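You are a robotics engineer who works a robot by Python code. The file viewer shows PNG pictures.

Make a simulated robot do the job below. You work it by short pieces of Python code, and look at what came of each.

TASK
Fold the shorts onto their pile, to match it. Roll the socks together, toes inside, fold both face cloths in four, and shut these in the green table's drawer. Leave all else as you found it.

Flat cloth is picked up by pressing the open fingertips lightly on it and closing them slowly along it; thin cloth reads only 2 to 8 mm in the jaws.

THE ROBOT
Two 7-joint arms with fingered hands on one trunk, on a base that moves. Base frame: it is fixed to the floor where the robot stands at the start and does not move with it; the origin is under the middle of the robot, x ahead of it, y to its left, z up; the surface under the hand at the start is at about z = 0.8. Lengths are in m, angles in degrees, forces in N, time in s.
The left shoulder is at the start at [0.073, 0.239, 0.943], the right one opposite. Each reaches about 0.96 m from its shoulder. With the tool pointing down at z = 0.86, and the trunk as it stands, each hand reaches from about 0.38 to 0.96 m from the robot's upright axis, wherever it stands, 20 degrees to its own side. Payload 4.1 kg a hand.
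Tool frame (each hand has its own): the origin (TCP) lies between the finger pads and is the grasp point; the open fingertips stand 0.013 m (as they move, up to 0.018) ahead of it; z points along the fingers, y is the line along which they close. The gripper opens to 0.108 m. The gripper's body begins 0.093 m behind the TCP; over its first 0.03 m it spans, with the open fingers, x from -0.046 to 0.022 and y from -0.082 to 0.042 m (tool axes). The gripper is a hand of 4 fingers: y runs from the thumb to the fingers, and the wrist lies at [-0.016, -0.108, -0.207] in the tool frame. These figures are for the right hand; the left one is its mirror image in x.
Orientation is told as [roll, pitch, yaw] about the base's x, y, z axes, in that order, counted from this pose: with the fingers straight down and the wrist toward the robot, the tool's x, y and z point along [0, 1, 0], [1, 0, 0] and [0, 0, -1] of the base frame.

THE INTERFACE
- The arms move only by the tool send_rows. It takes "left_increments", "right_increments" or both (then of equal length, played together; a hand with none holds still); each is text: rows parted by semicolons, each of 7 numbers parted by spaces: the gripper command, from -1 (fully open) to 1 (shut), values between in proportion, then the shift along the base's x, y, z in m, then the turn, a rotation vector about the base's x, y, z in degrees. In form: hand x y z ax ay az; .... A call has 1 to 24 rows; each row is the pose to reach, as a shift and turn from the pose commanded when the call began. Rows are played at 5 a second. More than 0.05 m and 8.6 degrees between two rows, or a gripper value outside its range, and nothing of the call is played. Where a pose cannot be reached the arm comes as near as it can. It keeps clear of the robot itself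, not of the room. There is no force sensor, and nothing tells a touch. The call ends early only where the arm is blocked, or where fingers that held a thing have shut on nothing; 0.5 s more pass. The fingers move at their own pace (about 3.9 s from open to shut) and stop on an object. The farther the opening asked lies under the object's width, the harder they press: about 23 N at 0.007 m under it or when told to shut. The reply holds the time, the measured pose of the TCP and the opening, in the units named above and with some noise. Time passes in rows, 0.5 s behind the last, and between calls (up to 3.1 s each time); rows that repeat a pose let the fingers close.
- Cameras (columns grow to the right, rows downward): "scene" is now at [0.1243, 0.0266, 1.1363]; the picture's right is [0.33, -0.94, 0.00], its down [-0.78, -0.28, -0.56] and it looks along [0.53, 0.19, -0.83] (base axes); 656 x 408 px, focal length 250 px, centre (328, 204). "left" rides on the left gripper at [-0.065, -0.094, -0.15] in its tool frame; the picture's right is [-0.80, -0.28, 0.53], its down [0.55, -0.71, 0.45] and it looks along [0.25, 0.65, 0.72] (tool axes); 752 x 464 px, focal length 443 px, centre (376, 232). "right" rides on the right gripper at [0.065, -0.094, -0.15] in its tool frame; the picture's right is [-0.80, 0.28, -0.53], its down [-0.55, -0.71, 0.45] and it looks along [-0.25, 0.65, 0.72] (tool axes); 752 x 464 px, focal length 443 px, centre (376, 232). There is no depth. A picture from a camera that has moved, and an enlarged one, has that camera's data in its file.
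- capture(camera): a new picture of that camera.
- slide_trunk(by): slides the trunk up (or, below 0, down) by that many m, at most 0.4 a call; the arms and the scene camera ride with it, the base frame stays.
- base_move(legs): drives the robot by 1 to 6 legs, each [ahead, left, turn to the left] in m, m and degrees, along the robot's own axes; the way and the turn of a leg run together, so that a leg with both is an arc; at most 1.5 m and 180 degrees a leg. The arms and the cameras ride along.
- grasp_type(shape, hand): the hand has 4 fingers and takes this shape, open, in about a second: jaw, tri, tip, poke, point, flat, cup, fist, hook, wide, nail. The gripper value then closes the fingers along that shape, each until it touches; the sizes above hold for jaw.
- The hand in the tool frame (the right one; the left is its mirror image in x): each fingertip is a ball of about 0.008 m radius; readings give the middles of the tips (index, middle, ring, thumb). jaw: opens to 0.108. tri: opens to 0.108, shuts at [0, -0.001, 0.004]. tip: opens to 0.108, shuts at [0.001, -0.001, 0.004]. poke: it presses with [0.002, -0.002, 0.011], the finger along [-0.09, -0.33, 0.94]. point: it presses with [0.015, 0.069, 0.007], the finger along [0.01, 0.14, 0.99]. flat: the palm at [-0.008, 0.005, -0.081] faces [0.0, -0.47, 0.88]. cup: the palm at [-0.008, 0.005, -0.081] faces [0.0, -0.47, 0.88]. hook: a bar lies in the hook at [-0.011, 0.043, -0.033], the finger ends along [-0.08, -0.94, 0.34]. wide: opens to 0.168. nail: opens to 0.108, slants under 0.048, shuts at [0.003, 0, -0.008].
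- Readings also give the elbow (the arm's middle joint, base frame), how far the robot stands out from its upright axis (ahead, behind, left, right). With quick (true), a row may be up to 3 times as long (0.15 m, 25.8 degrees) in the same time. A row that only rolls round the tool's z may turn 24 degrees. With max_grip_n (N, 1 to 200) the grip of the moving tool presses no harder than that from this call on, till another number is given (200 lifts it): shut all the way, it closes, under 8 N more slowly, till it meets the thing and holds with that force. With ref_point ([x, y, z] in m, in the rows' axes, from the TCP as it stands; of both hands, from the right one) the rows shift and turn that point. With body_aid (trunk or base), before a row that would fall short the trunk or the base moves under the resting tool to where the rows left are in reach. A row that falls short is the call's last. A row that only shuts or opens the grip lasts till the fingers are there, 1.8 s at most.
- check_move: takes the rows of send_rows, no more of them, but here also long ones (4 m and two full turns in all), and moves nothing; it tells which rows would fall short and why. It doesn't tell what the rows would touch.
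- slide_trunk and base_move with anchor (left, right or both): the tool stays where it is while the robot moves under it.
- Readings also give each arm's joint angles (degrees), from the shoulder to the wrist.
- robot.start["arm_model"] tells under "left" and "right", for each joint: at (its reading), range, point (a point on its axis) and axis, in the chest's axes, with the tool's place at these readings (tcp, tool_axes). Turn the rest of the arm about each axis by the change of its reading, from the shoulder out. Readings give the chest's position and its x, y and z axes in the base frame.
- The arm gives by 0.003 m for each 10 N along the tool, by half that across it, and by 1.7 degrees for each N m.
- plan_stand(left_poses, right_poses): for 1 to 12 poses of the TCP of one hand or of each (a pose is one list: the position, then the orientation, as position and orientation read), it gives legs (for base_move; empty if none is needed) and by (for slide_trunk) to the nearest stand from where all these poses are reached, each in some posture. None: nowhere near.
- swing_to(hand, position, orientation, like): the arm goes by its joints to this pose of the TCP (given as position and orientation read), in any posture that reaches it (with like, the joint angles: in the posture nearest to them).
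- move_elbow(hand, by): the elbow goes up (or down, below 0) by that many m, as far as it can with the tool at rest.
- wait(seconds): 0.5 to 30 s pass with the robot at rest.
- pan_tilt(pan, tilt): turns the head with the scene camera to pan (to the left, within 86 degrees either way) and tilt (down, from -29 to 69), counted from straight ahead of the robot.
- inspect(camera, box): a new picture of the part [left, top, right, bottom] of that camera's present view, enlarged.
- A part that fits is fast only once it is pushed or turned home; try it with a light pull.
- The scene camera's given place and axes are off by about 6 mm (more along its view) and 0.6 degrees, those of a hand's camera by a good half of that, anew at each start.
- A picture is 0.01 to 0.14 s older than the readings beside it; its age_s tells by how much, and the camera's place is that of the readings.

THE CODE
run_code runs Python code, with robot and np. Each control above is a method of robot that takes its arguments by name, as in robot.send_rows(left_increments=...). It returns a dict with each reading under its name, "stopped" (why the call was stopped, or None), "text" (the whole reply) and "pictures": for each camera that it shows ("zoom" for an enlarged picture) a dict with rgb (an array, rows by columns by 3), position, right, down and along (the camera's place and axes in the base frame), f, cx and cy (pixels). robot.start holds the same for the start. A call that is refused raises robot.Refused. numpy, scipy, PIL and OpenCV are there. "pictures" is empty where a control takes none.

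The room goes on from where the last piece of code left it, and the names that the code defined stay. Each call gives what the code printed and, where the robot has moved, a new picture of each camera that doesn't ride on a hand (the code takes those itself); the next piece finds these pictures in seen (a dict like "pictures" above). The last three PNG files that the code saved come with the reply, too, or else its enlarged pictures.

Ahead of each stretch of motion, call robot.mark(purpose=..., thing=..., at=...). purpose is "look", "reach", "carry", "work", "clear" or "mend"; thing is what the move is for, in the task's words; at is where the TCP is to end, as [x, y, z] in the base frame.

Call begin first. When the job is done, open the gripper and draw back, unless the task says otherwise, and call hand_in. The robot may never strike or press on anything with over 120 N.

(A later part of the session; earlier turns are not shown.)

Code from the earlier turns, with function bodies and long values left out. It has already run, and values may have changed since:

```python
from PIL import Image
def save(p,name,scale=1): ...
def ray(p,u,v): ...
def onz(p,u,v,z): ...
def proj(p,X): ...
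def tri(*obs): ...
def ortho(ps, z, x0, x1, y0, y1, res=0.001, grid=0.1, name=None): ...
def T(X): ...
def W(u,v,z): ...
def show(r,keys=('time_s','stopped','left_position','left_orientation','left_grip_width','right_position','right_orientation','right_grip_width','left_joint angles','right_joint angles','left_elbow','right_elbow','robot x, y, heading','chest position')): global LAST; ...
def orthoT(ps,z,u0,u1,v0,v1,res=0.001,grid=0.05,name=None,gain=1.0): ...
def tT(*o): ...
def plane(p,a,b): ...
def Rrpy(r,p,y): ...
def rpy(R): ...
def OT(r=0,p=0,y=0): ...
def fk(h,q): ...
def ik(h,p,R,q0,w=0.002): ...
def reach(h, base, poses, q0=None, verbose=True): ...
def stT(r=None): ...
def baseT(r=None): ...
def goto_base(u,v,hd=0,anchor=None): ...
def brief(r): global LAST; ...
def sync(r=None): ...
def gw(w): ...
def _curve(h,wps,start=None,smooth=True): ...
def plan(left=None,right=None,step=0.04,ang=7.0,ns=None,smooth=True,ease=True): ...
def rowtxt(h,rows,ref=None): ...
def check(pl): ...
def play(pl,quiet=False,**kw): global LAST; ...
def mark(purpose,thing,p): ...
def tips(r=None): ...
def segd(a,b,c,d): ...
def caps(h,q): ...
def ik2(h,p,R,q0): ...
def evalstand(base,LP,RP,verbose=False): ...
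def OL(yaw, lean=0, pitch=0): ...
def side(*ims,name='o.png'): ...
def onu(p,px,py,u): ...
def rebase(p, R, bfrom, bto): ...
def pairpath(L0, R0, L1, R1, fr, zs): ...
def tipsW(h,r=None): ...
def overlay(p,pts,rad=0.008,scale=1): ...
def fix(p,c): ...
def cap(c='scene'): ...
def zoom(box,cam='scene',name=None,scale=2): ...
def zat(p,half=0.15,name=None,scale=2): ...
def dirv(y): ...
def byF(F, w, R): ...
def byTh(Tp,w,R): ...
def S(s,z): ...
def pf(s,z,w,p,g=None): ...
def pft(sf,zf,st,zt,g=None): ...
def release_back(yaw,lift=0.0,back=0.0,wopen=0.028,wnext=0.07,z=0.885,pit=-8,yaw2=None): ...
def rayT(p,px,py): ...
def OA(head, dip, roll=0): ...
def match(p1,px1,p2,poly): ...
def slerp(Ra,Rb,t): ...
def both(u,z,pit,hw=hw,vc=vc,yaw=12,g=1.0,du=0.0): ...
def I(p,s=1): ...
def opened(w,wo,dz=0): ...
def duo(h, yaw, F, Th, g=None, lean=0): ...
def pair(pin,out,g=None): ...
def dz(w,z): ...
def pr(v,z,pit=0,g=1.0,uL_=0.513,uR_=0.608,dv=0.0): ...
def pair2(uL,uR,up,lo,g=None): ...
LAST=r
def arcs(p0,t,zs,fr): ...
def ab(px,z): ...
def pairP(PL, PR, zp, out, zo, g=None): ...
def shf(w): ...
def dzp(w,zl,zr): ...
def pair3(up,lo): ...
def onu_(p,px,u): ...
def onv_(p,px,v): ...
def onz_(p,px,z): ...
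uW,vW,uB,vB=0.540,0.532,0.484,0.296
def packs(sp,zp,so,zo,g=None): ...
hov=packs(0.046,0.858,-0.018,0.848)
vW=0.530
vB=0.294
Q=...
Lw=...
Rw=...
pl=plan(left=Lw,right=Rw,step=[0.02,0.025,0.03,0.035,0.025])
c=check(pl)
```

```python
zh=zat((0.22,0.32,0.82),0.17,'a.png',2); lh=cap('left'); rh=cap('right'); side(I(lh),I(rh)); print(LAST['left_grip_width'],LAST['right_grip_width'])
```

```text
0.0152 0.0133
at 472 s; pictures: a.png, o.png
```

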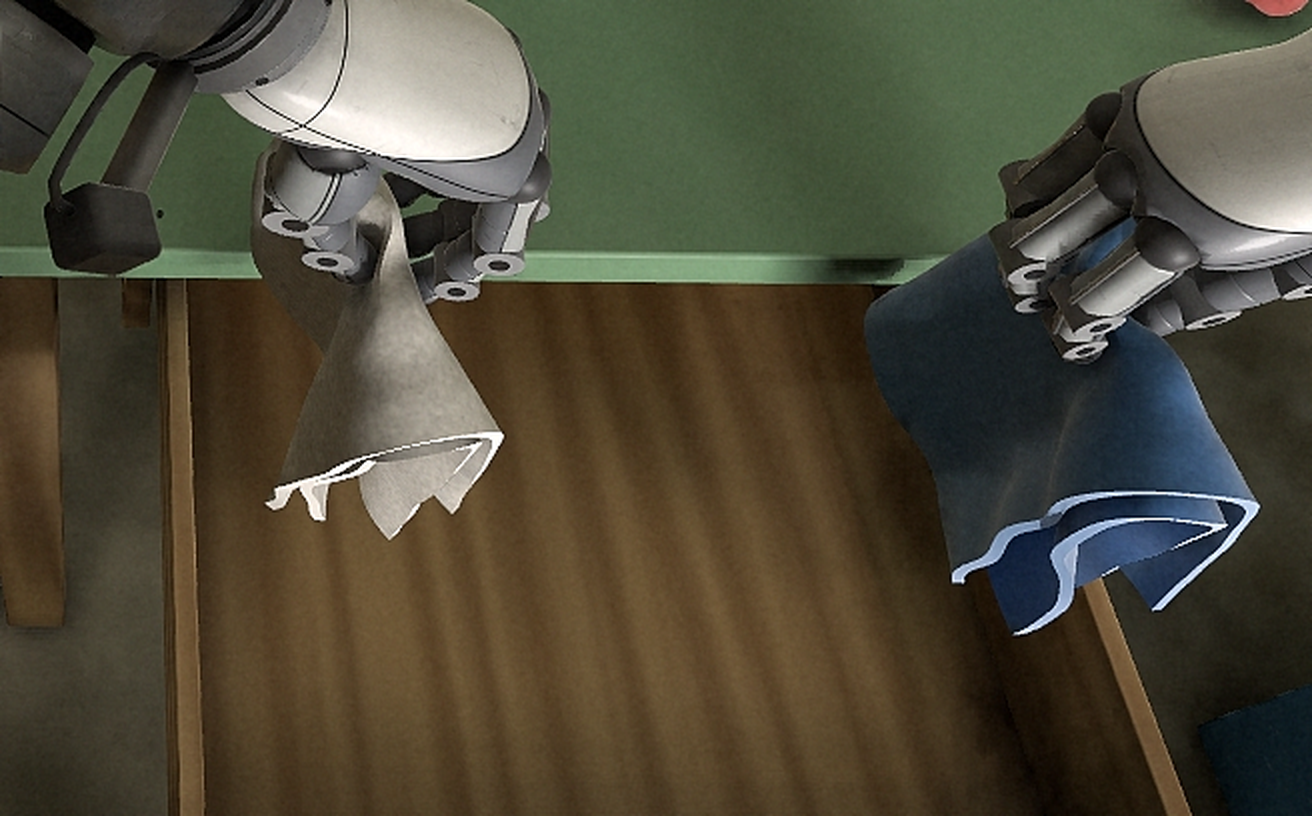

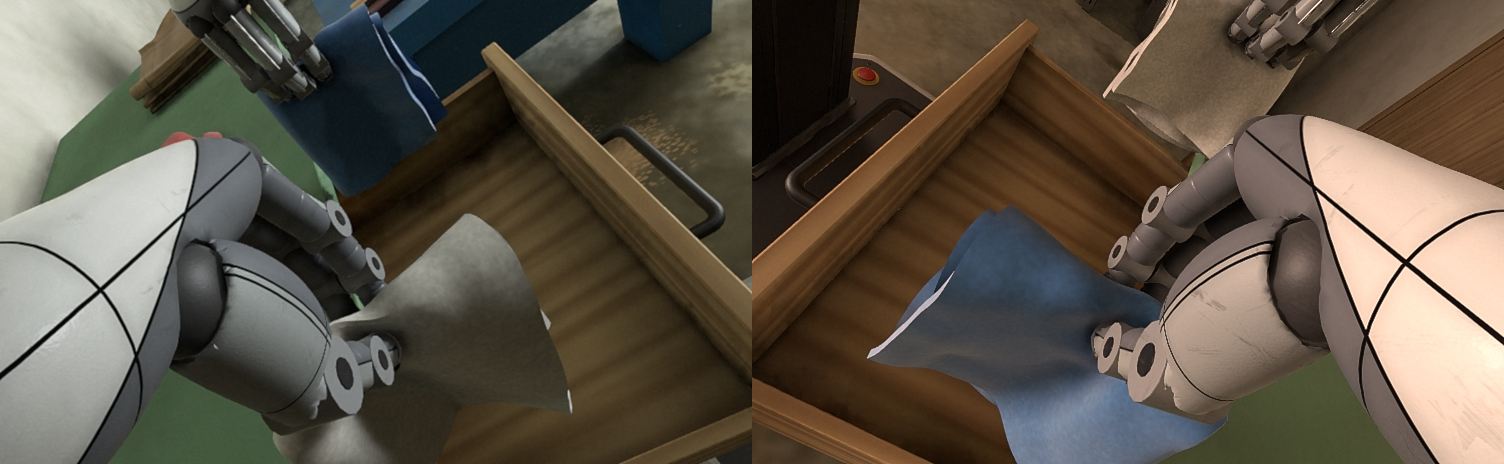

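```python
def onU(p,px,u): o,d=rayT(p,*px); return np.round(o+d*(u-o[0])/d[0],4)
def onV(p,px,v): o,d=rayT(p,*px); return np.round(o+d*(v-o[1])/d[1],4)
print(onV(rh,(1005-752,95),0.511),onU(rh,(1005-752,95),0.061),onU(rh,(800-752,305),0.061),onV(lh,(520,122),0.136),onU(lh,(520,122),0.059),onU(lh,(700,352),0.061))
print('front top L',tT((lh,490,43),(cap(),521,372)))
zr=zoom([100,0,400,200],'right','r.png',1.3); zl=zoom([400,20,752,400],'left','l.png',1.3)
Lw=[((0.212,0.34,0.875),OL(-90,0,0),1.0),((0.212,0.255,0.825),OL(-90,0,0),1.0),((0.212,0.255,0.803),OL(-90,0,0),1.0),((0.212,0.285,0.783),OL(-90,0,-4),1.0),((0.214,0.34,0.765),OL(-90,0,-6),1.0),((0.224,0.39,0.738),OL(-90,0,-4),1.0),((0.233,0.418,0.716),OL(-90,0,2),1.0),((0.234,0.426,0.705),OL(-90,0,5),1.0)]
Rw=[((0.21,0.10,0.92),OL(90,0,0),1.0),((0.21,0.05,0.90),OL(90,0,0),1.0)]+[((0.21,0.05,0.90-0.008*i),OL(90,0,0),1.0) for i in range(1,7)]
pl=plan(left=Lw,right=Rw,step=[0.04,0.035,0.015,0.02,0.022,0.022,0.02,0.012]); c=check(pl); print(c['text'][:200])
```

```text
[0.0727 0.511  0.678 ] [0.061  0.576  0.6183] [0.061  0.1969 0.6559] [0.0675 0.136  0.6699] [0.059  0.0975 0.6293] [0.061  0.4216 0.5249]
front top L (array([0.0554, 0.1152, 0.776 ]), [array([2.2, 0. ]), array([ 0.3, -1. ])])
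check (18 rows): every row is in reach
left fingertips at the last pose, as now bent (base frame): [[0.328, 0.337, 0.699], [0.345, 0.332, 0.699], [0.363, 0.33, 0.703], [0.341, 0.356, 0.704]]
right fingertips at the last pose, as now bent (base frame): [[0.21, 0.009, 0.848], [0.229, 0.005, 0.848], [0.245, -0.005, 0.852], [0.212, -0.014, 0.851]]
every row is in reach
left fingertips at the last pose, as now bent (base frame): [[0.328, 0.337, 0.699], [0.345, 0.332, 0.699], [0.363, 0.33, 0.703], [0.341, 0.356, 0.704]]
right fingertips at the la
at 473 s; pictures: scene, r.png, l.png
```

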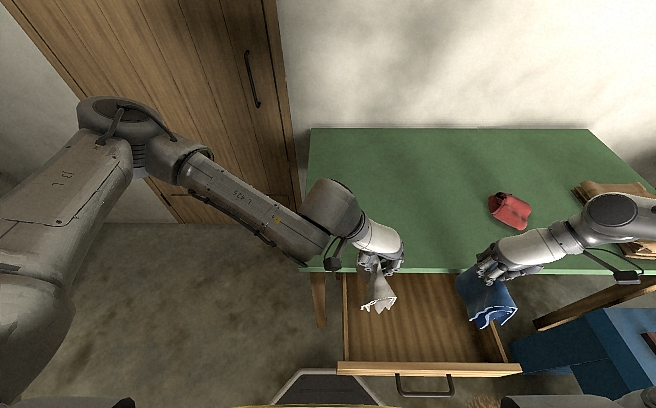

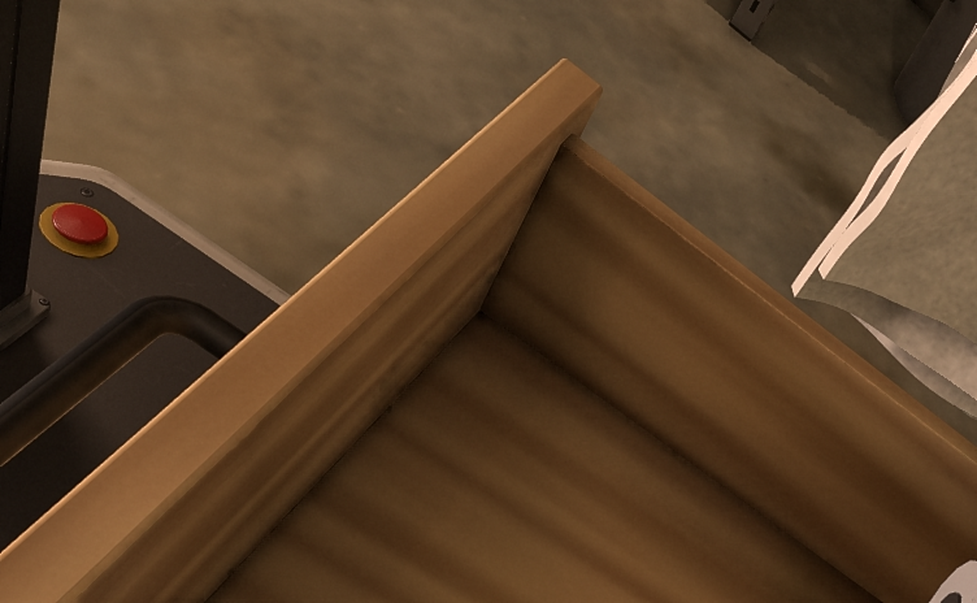

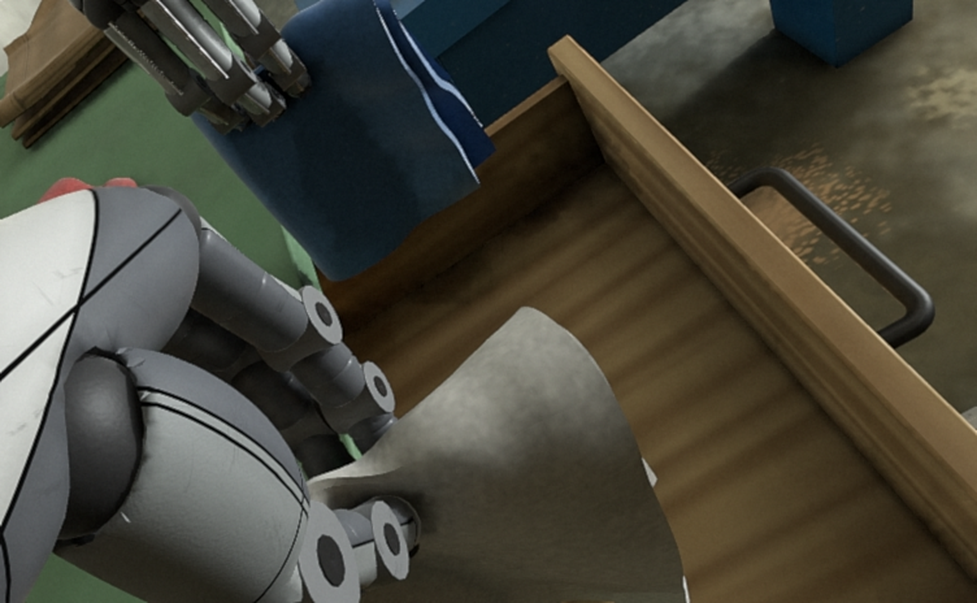

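```python
Rw=[((0.212,0.115,0.915),OL(90,0,0),1.0),((0.212,0.085,0.905),OL(90,0,0),1.0)]+[((0.212,0.085,0.905),OL(90,0,0),1.0) for i in range(6)]
pl=plan(left=Lw,right=Rw,step=[0.04,0.035,0.015,0.02,0.022,0.022,0.02,0.012]); c=check(pl); print(c['text'][:60])
if 'every row' in c['text']:
    mark('carry','white face cloth',Lw[-1][0])
    r=play(pl)
    zh=zat((0.23,0.38,0.69),0.10,'a.png',2); lh=cap('left'); rh=cap('right'); side(I(lh),I(rh))
```

```text
check (18 rows): every row is in reach
left fingertips at the last pose, as now bent (base frame): [[0.328, 0.337, 0.699], [0.345, 0.332, 0.699], [0.363, 0.33, 0.703], [0.341, 0.356, 0.704]]
right fingertips at the last pose, as now bent (base frame): [[0.222, 0.042, 0.901], [0.24, 0.038, 0.901], [0.256, 0.029, 0.905], [0.224, 0.019, 0.904]]
every row is in reach
left fingertips at the last pose, as n
t 477.1 stopped None base [-0.151  0.569 -0.2  ] chest z 1.2699
  left [0.2352 0.4258 0.7041] [  0.3   4.9 -90.1] w 0.0124 q [  60.   15. -109.   96.   32.  -33.   32.] elb [0.26 0.82 1.08]
  right [0.2114 0.0848 0.9054] [ 0.   0.1 89.9] w 0.0133 q [ 24. 102. -56. 114. 135. -50. -96.] elb [-0.03 -0.05  1.34]
  err {'left': array([ 0.0012, -0.0002, -0.0009]), 'right': array([-0.0006, -0.0002,  0.0004])}
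at 478 s; pictures: scene, a.png, o.png
```

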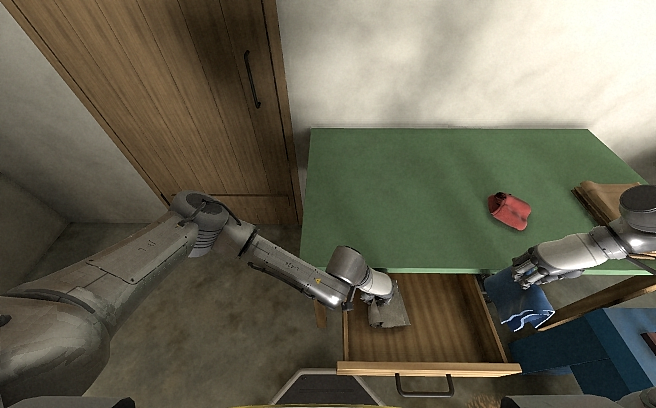

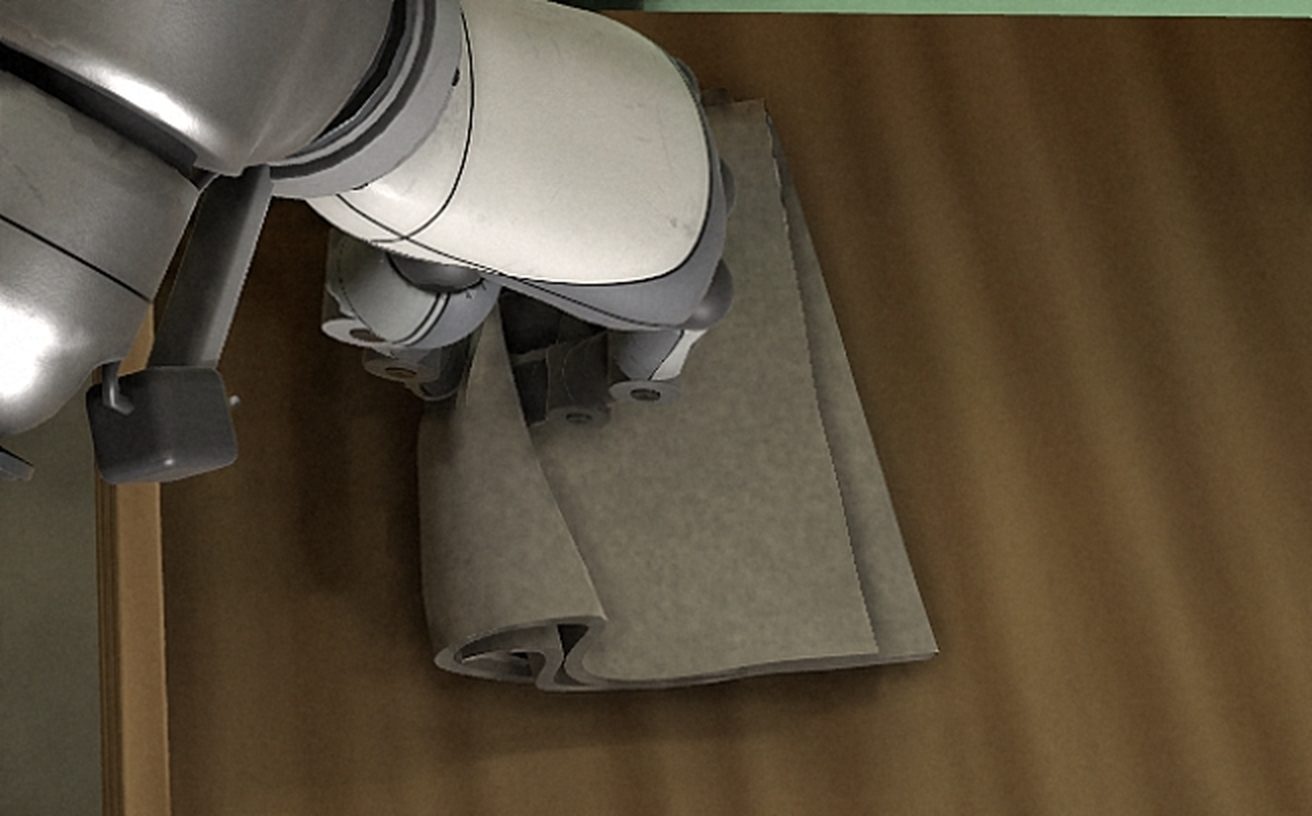

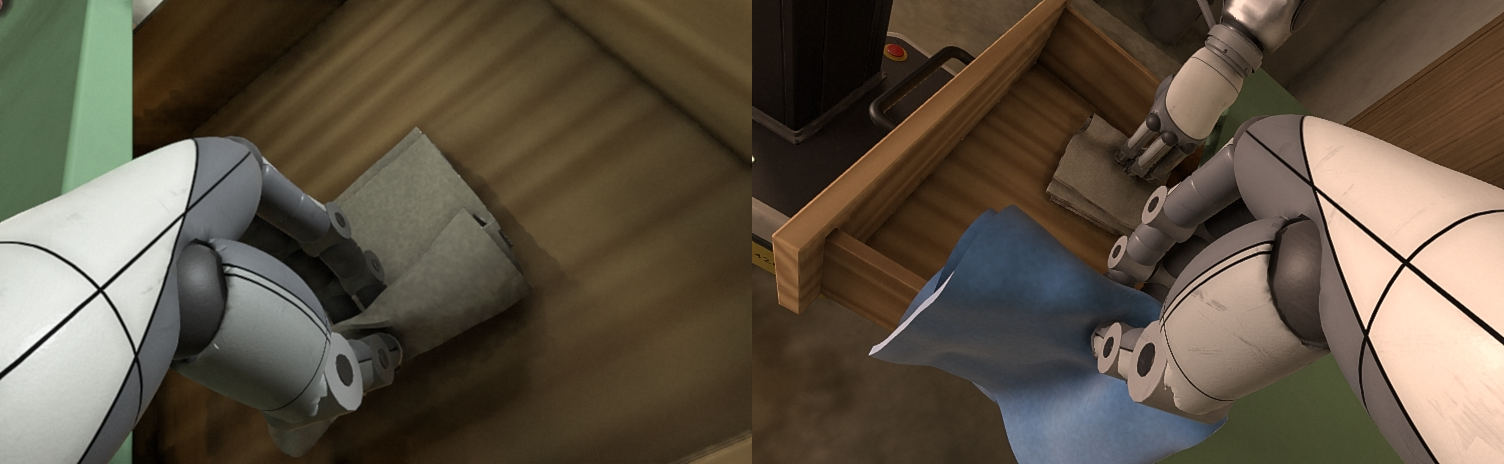

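```python
zr=zoom([270,100,430,250],'right'); z2=zat((0.175,0.39,0.68),0.05)
def G(p,g=1.8,s=1.0):
    im=Image.fromarray(np.clip(np.asarray(p['rgb']).astype(float)*g,0,255).astype(np.uint8)); return im.resize((int(im.width*s),int(im.height*s)),Image.LANCZOS)
G(zr,2.0,1.6).save('r.png'); G(z2,1.7,1.8).save('a.png')
print([onz_(zh,px,0.688) for px in [(936,652),(876,650),(765,100),(435,662)]])
```

```text
[array([0.1765, 0.3233, 0.688 ]), array([0.1769, 0.3374, 0.688 ]), array([0.3121, 0.3394, 0.688 ]), array([0.1744, 0.442 , 0.688 ])]
at 478 s; pictures: r.png, a.png
```

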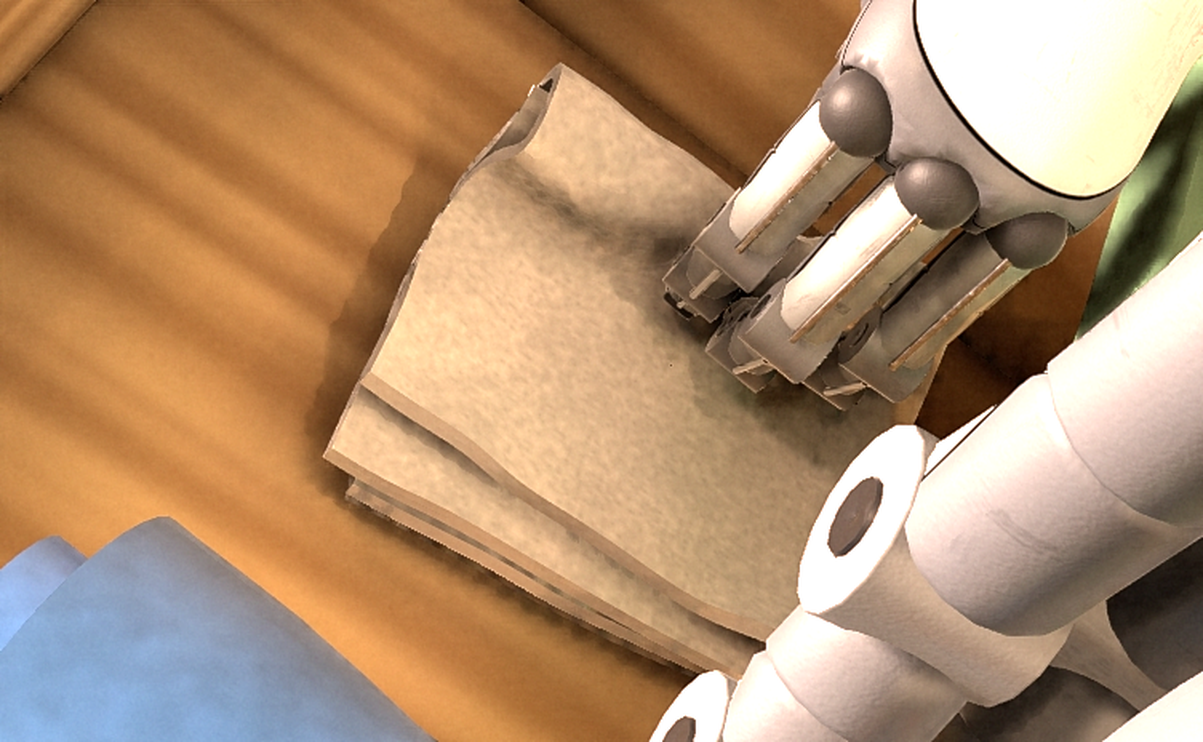

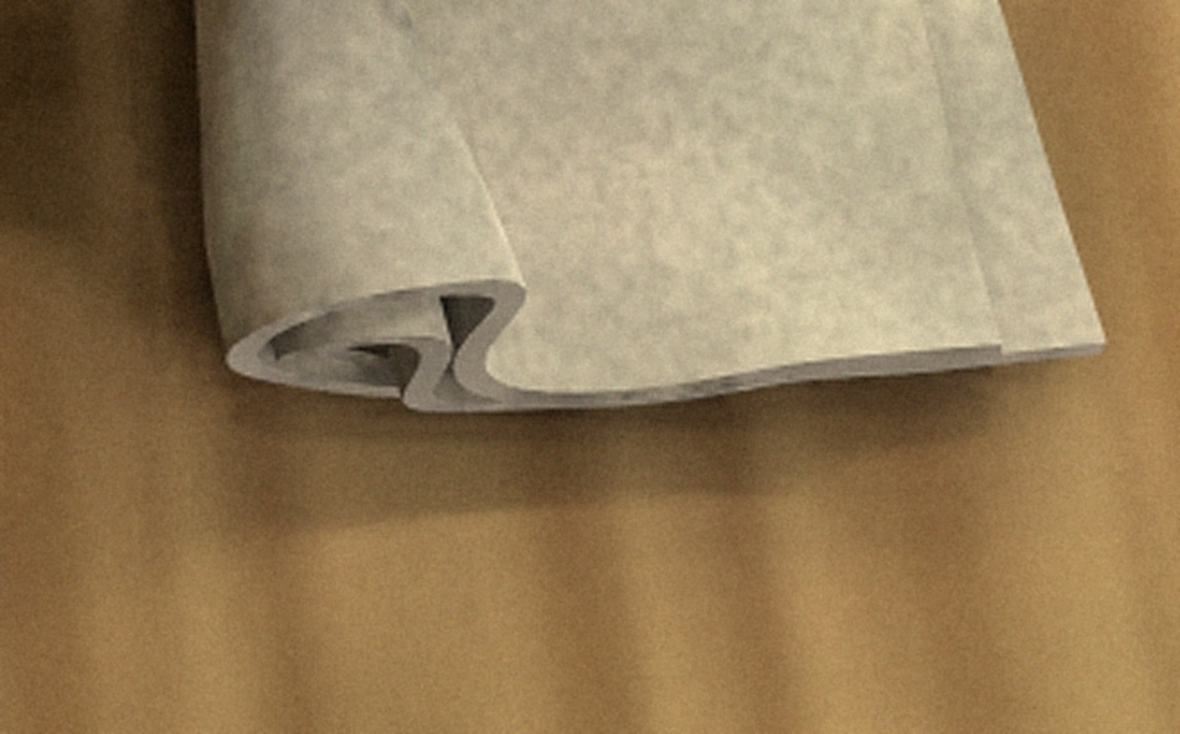

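```python
uu=0.234
Lw=[duo('left',-90,(uu,0.412,0.701),(uu,0.472,0.703)),duo('left',-90,(uu,0.430,0.706),(uu,0.478,0.712)),duo('left',-90,(uu-0.004,0.432,0.745),(uu-0.004,0.48,0.751)),((0.215,0.47,0.84),OL(-85,0,0),gw(0.035)),((0.23,0.60,0.92),OL(-70,0,0),gw(0.035))]
pl=plan(left=Lw,ns=[6,3,2,0,0],step=0.04); c=check(pl); print(c['text'][:60])
if 'every row' in c['text']:
    mark('clear','white face cloth',Lw[-1][0])
    r=play(pl)
    zh=zat((0.23,0.38,0.69),0.10); G(zh,1.5,2).save('a.png'); zr=zoom([270,100,430,250],'right'); G(zr,2.0,1.3).save('r.png')
```

```text
check (18 rows): every row is in reach
left fingertips at the last pose, as now bent (base frame): [[0.375, 0.503, 0.915], [0.392, 0.504, 0.915], [0.41, 0.511, 0.919], [0.38, 0.526, 0.918]]
every row is in reach
left fingertips at the last pose, as n
t 483.1 stopped None base [-0.151  0.569 -0.2  ] chest z 1.2702
  left [0.231  0.6003 0.9189] [  0.2  -0.1 -70.3] w 0.0338 q [ 62.  53. -98. 142.  23. -50.  50.] elb [0.22 1.04 1.19]
  right [0.2116 0.0848 0.9053] [ 0.   0.1 89.9] w 0.0133 q [ 24. 102. -56. 114. 135. -50. -96.] elb [-0.03 -0.05  1.34]
  err {'left': array([ 0.001 ,  0.0003, -0.0011])}
at 484 s; pictures: scene, a.png, r.png
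```

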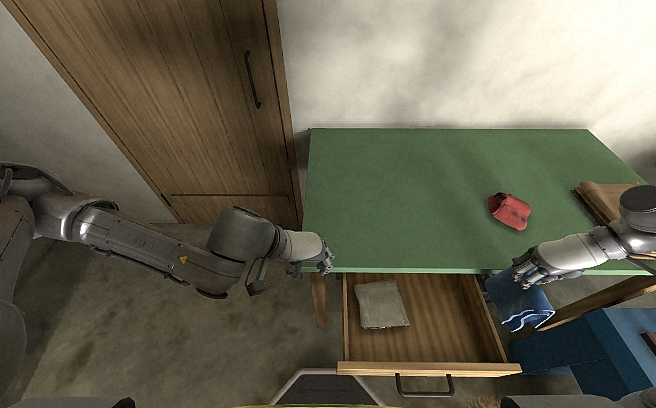

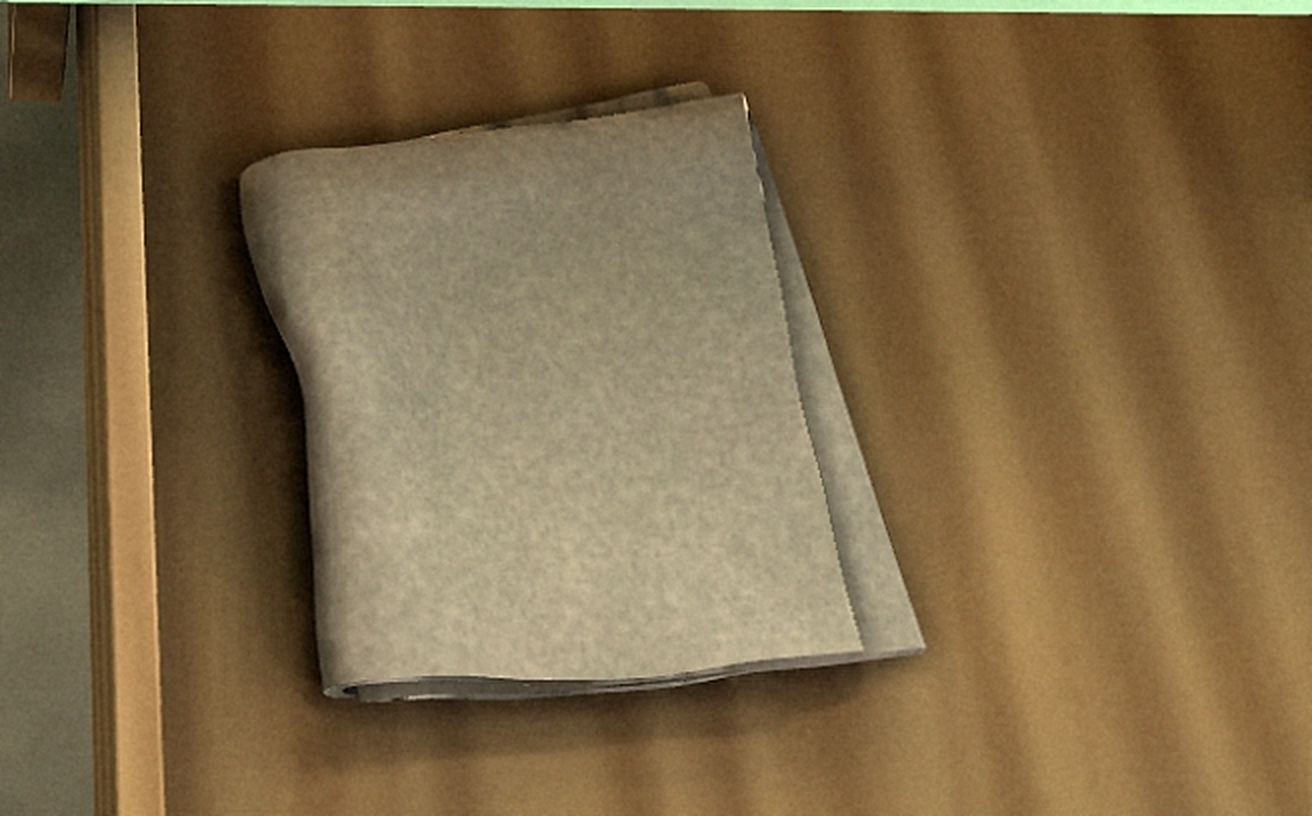

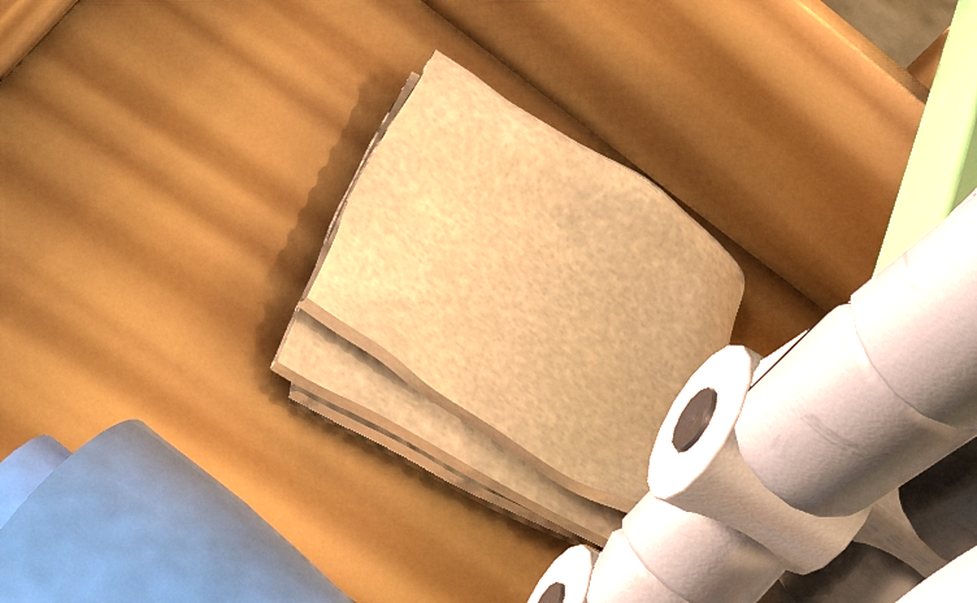

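```python
Rw=[((0.212,0.068,0.87),OL(90,0,0),1.0),((0.212,0.08,0.838),OL(90,0,0),1.0),((0.212,0.135,0.828),OL(90,0,4),1.0),((0.212,0.19,0.80),OL(90,0,8),1.0),((0.218,0.237,0.757),OL(90,0,8),1.0),((0.229,0.264,0.722),OL(90,0,6),1.0),((0.232,0.276,0.706),OL(90,0,5),1.0)]
pl=plan(right=Rw,step=[0.025,0.025,0.025,0.025,0.022,0.02,0.012]); c=check(pl); print(c['text'][:160])
if 'every row' in c['text']:
    mark('carry','blue face cloth',Rw[-1][0])
    r=play(pl)
    zh=zat((0.23,0.25,0.69),0.10); G(zh,1.5,2).save('a.png'); lh=cap('left'); rh=cap('right'); side(G(lh,1.4),G(rh,1.4))
```

```text
check (15 rows): every row is in reach
right fingertips at the last pose, as now bent (base frame): [[0.291, 0.221, 0.701], [0.31, 0.217, 0.701], [0.326, 0.207, 0.706], [0.293, 0.198, 0.706]]
every row is in reach
right fingertips at the last pose, as now bent (base frame): [[0.291, 0.221, 0.701], [0.31, 0.217, 0.701], [0.326, 0.207, 0.706], [0.293, 
t 488.0 stopped None base [-0.151  0.569 -0.2  ] chest z 1.2706
  left [0.231  0.6005 0.9189] [  0.2  -0.1 -70.3] w 0.0338 q [ 62.  53. -98. 142.  23. -50.  50.] elb [0.22 1.04 1.19]
  right [0.2309 0.2764 0.706 ] [ 0.2  5.3 89.9] w 0.013 q [ 25.  68. -72. 115.  74. -35. -46.] elb [ 0.05 -0.    1.13]
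  err {'right': array([-0.0011,  0.0004,  0.    ])}
at 488 s; pictures: scene, a.png, o.png
```

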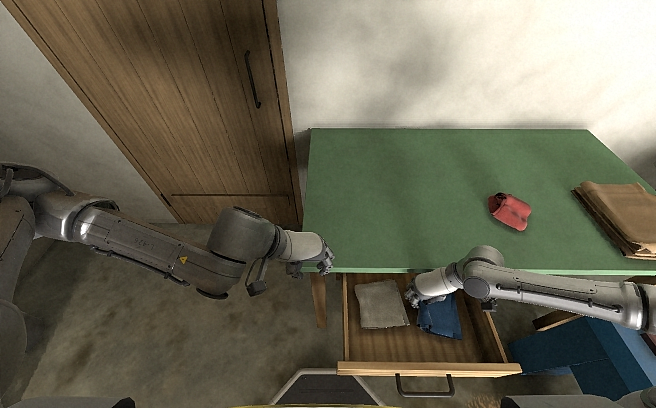

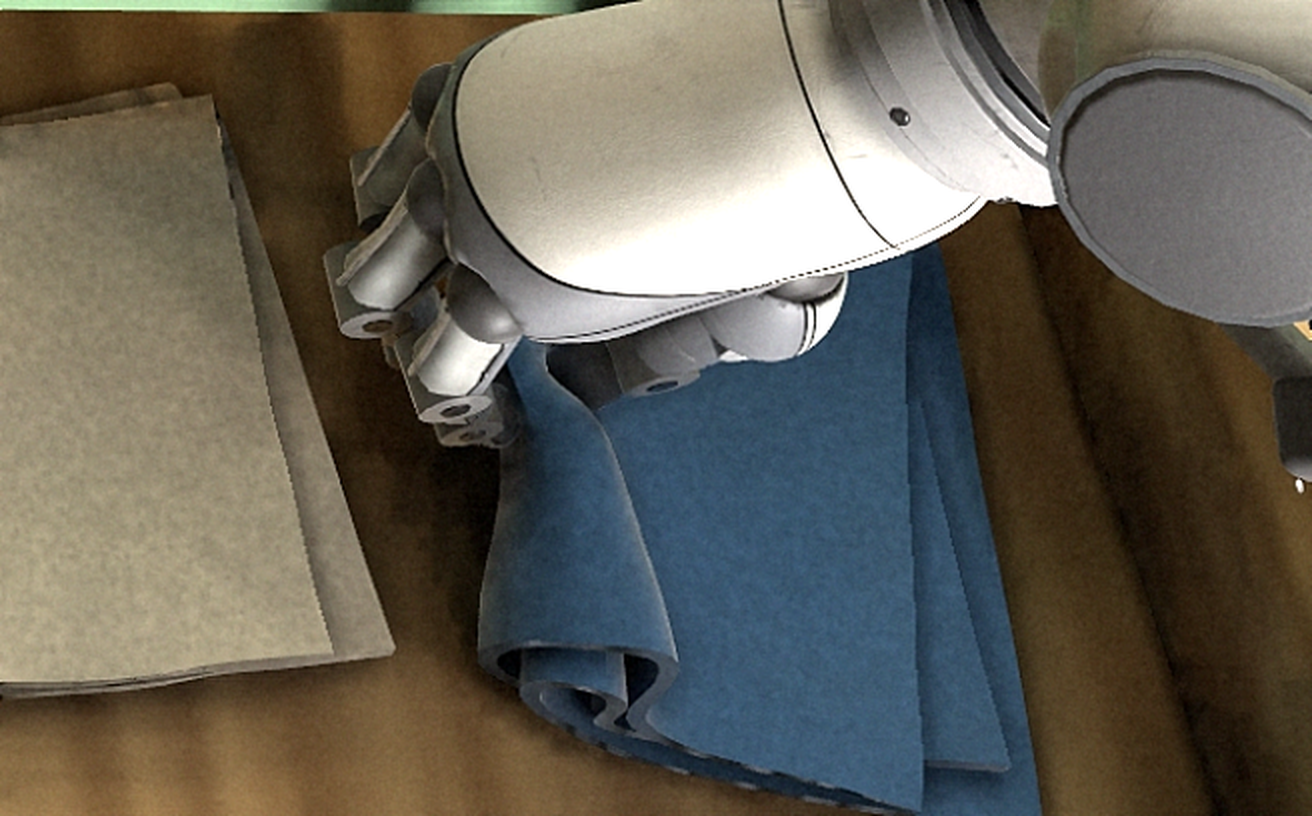

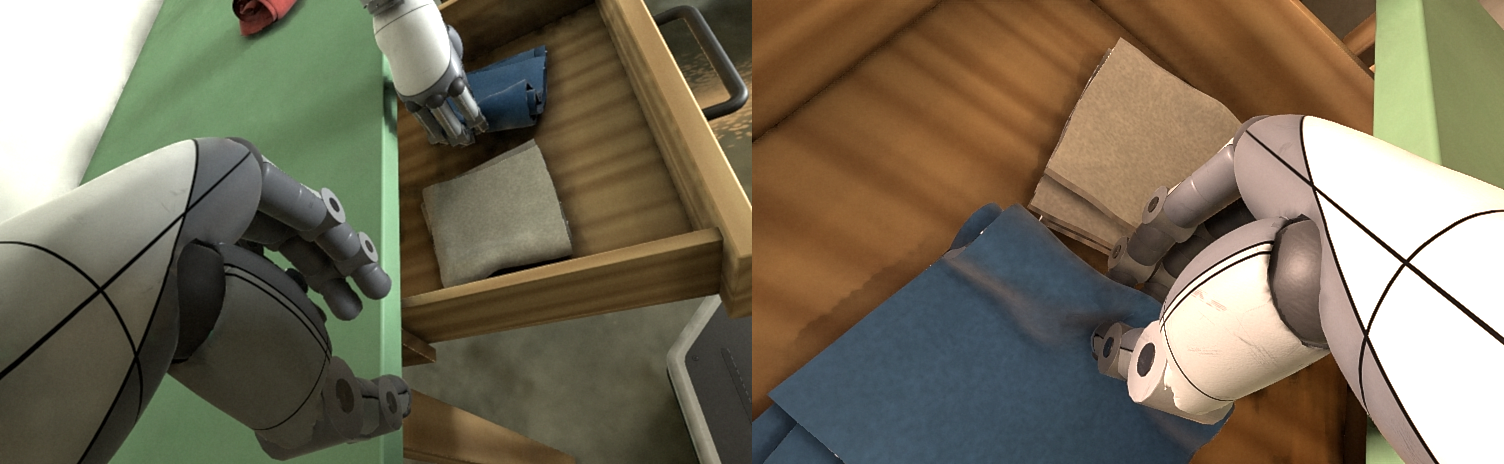

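```python
z2=zat((0.17,0.21,0.68),0.06); G(z2,1.8,2).save('a.png'); zl=zoom([440,20,600,150],'left'); G(zl,2.0,1.4).save('l.png')
```

```text
at 488 s; pictures: a.png, l.png
```

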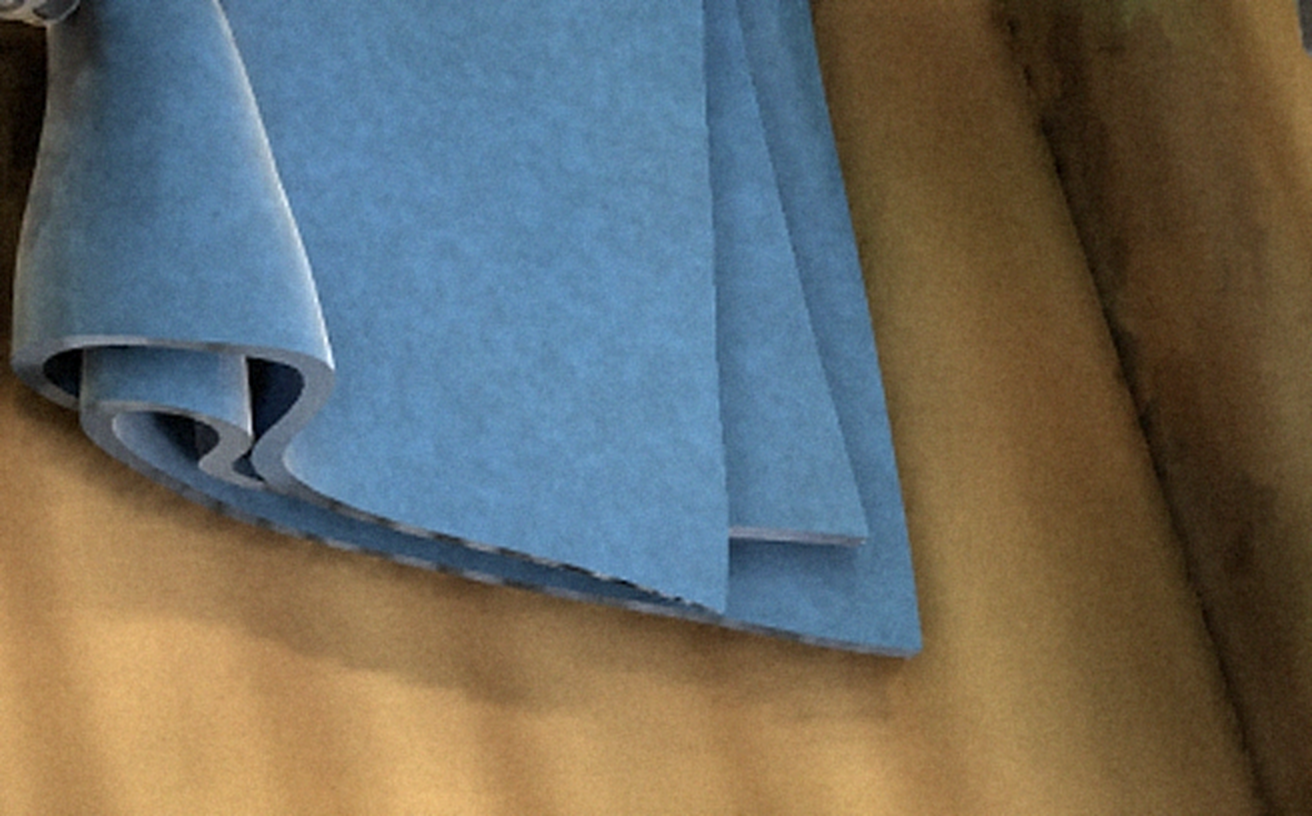

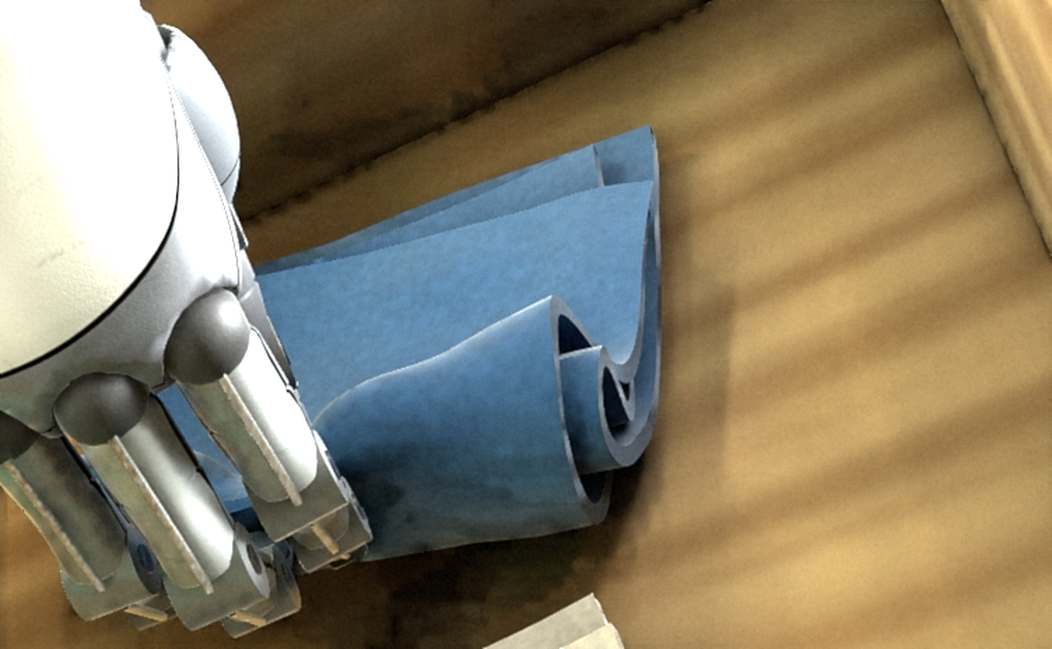

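```python
tc=stT()['right'][0]
for nm,a,b_,z in [('D',(722,612),(651,182),0.69),('A',(865,540),(596,146),0.686),('B',(920,655),(652,126),0.68)]:
    X=onz_(z2,a,z); Y,e=tT((z2,a[0]/2,a[1]/2),(zl,b_[0]/1.4,b_[1]/1.4)); print(nm,X,np.round(X-tc,3),np.round(Y,4),e)
print([onz_(zh,px,0.686) for px in [(910,260),(945,250),(480,660)]])
```

```text
D [0.1428 0.2139 0.69  ] [-0.088 -0.063 -0.016] [0.1416 0.2141 0.6893] [array([-0.3,  5.2]), array([-4.3,  0.3])]
A [0.1528 0.1886 0.686 ] [-0.078 -0.088 -0.02 ] [0.1511 0.189  0.6854] [array([-0.2,  7.1]), array([-5.7,  0.4])]
B [0.1393 0.1829 0.68  ] [-0.092 -0.094 -0.026] [0.138  0.1828 0.6786] [array([-0.2,  5.9]), array([-4.7,  0.4])]
[array([0.2703, 0.1737, 0.686 ]), array([0.2729, 0.1639, 0.686 ]), array([0.176 , 0.3051, 0.686 ])]
at 488 s; pictures: none, as the robot has not moved
```

```python
ps=cap('scene'); pr=cap('right'); pl_=cap('left')
print(stT()); print(tips())
I(ps,2).save('s.png'); G(pr,1.3,1.5).save('r.png'); G(pl_,1.3,1.5).save('l.png')
```

```text
{'left': (array([0.231 , 0.6005, 0.9189]), array([[ 0.9415,  0.3371,  0.0039],
       [ 0.3371, -0.9415, -0.0005],
       [ 0.0035,  0.0017, -1.    ]])), 'right': (array([0.2309, 0.2764, 0.706 ]), array([[-1.    ,  0.0017, -0.0037],
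       [ 0.0021,  0.9957, -0.0924],
       [ 0.0035, -0.0924, -0.9957]]))}
left tool [[-0.0087, 0.0251, 0.0038], [0.0091, 0.0248, 0.0048], [0.0276, 0.0264, 0.0001], [0.0016, -0.0261, 0.0031]] 
   z [0.9071 0.9062 0.9109 0.9078]
right tool [[0.009, 0.0141, 0.0046], [-0.0093, 0.0141, 0.0038], [-0.0278, 0.0101, 0.0007], [0.0016, -0.0077, 0.0008]] 
   z [0.6921 0.6929 0.6963 0.6979]
None
at 488 s; pictures: s.png, r.png, l.png
```

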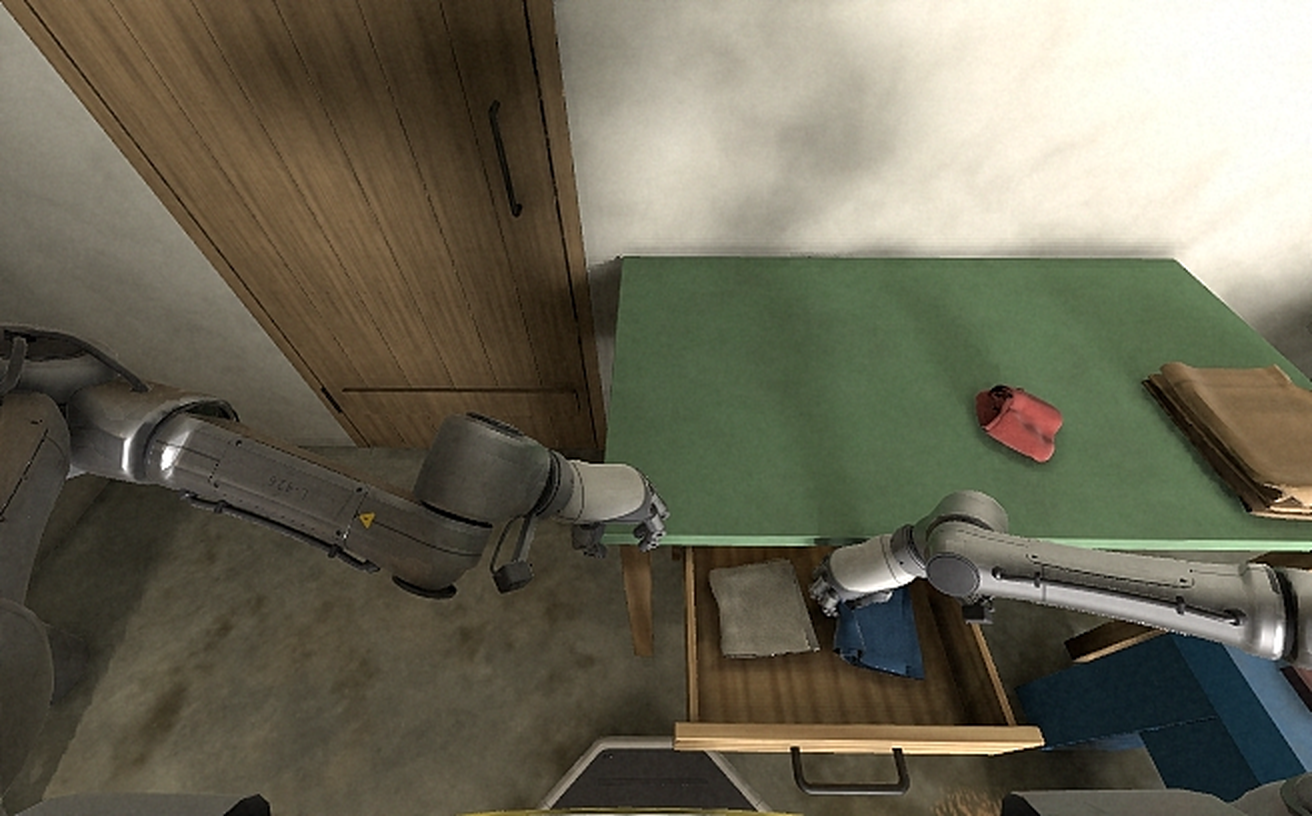

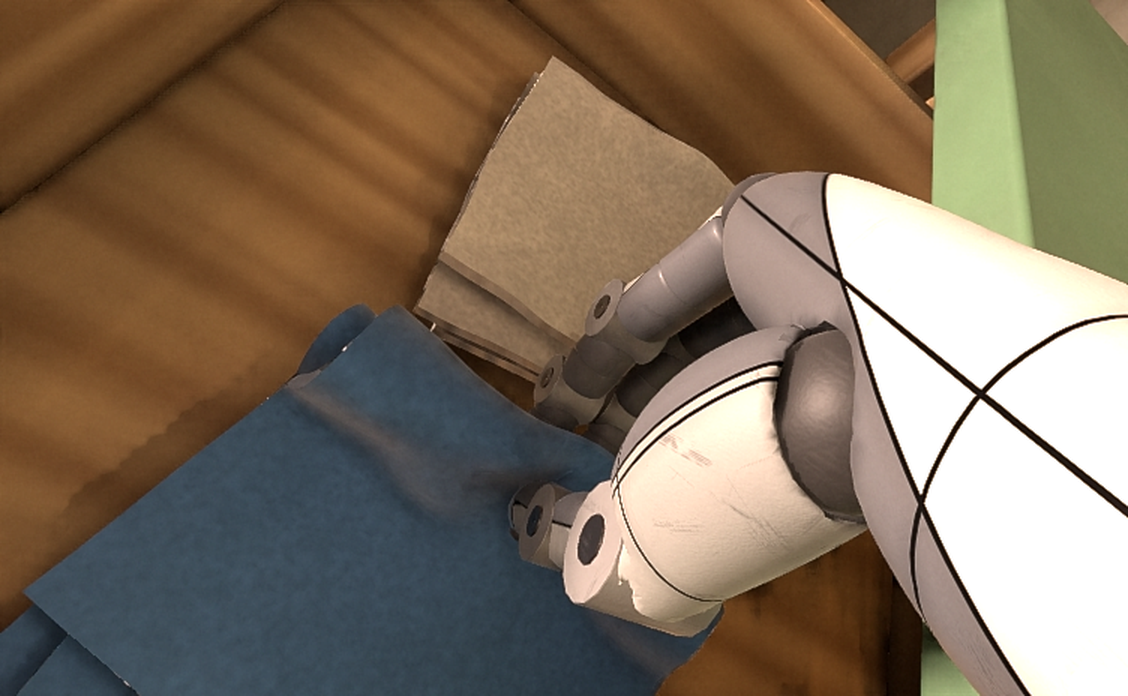

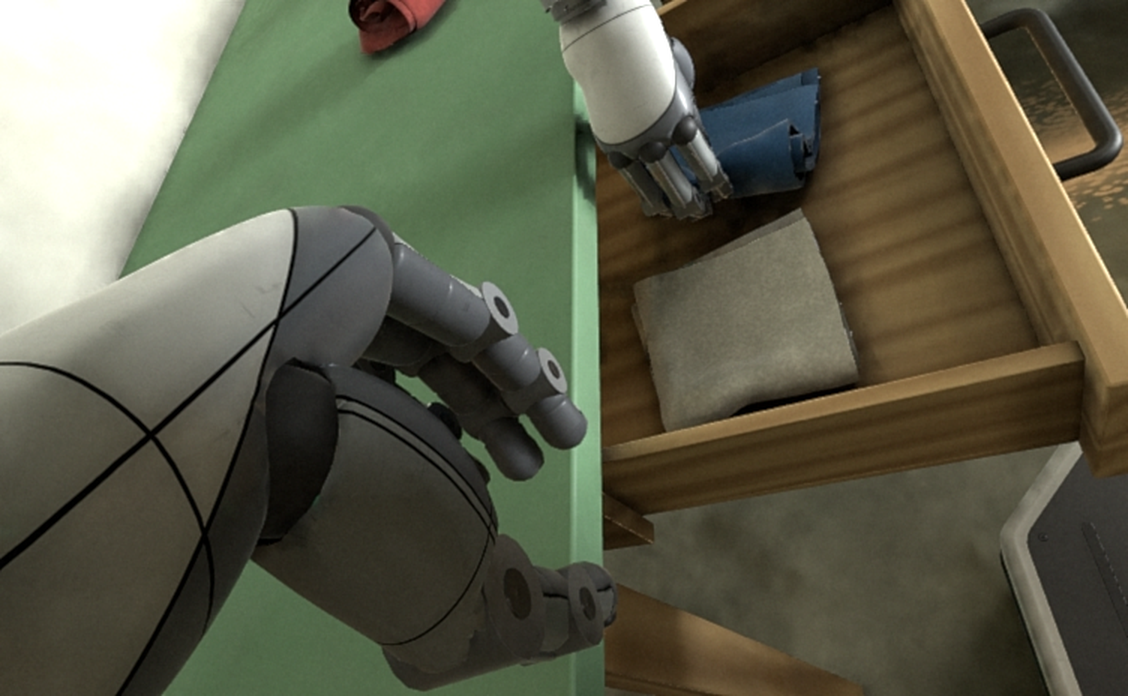

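```python
z1=zoom([400,270,500,350],'scene',name='z1.png',scale=2)
z2=zoom([420,20,600,160],'left',name='z2.png',scale=2)
G(z1,1.8,2).save('z1.png'); G(z2,1.8,2).save('z2.png')
```

```text
at 488 s; pictures: z1.png, z2.png
```

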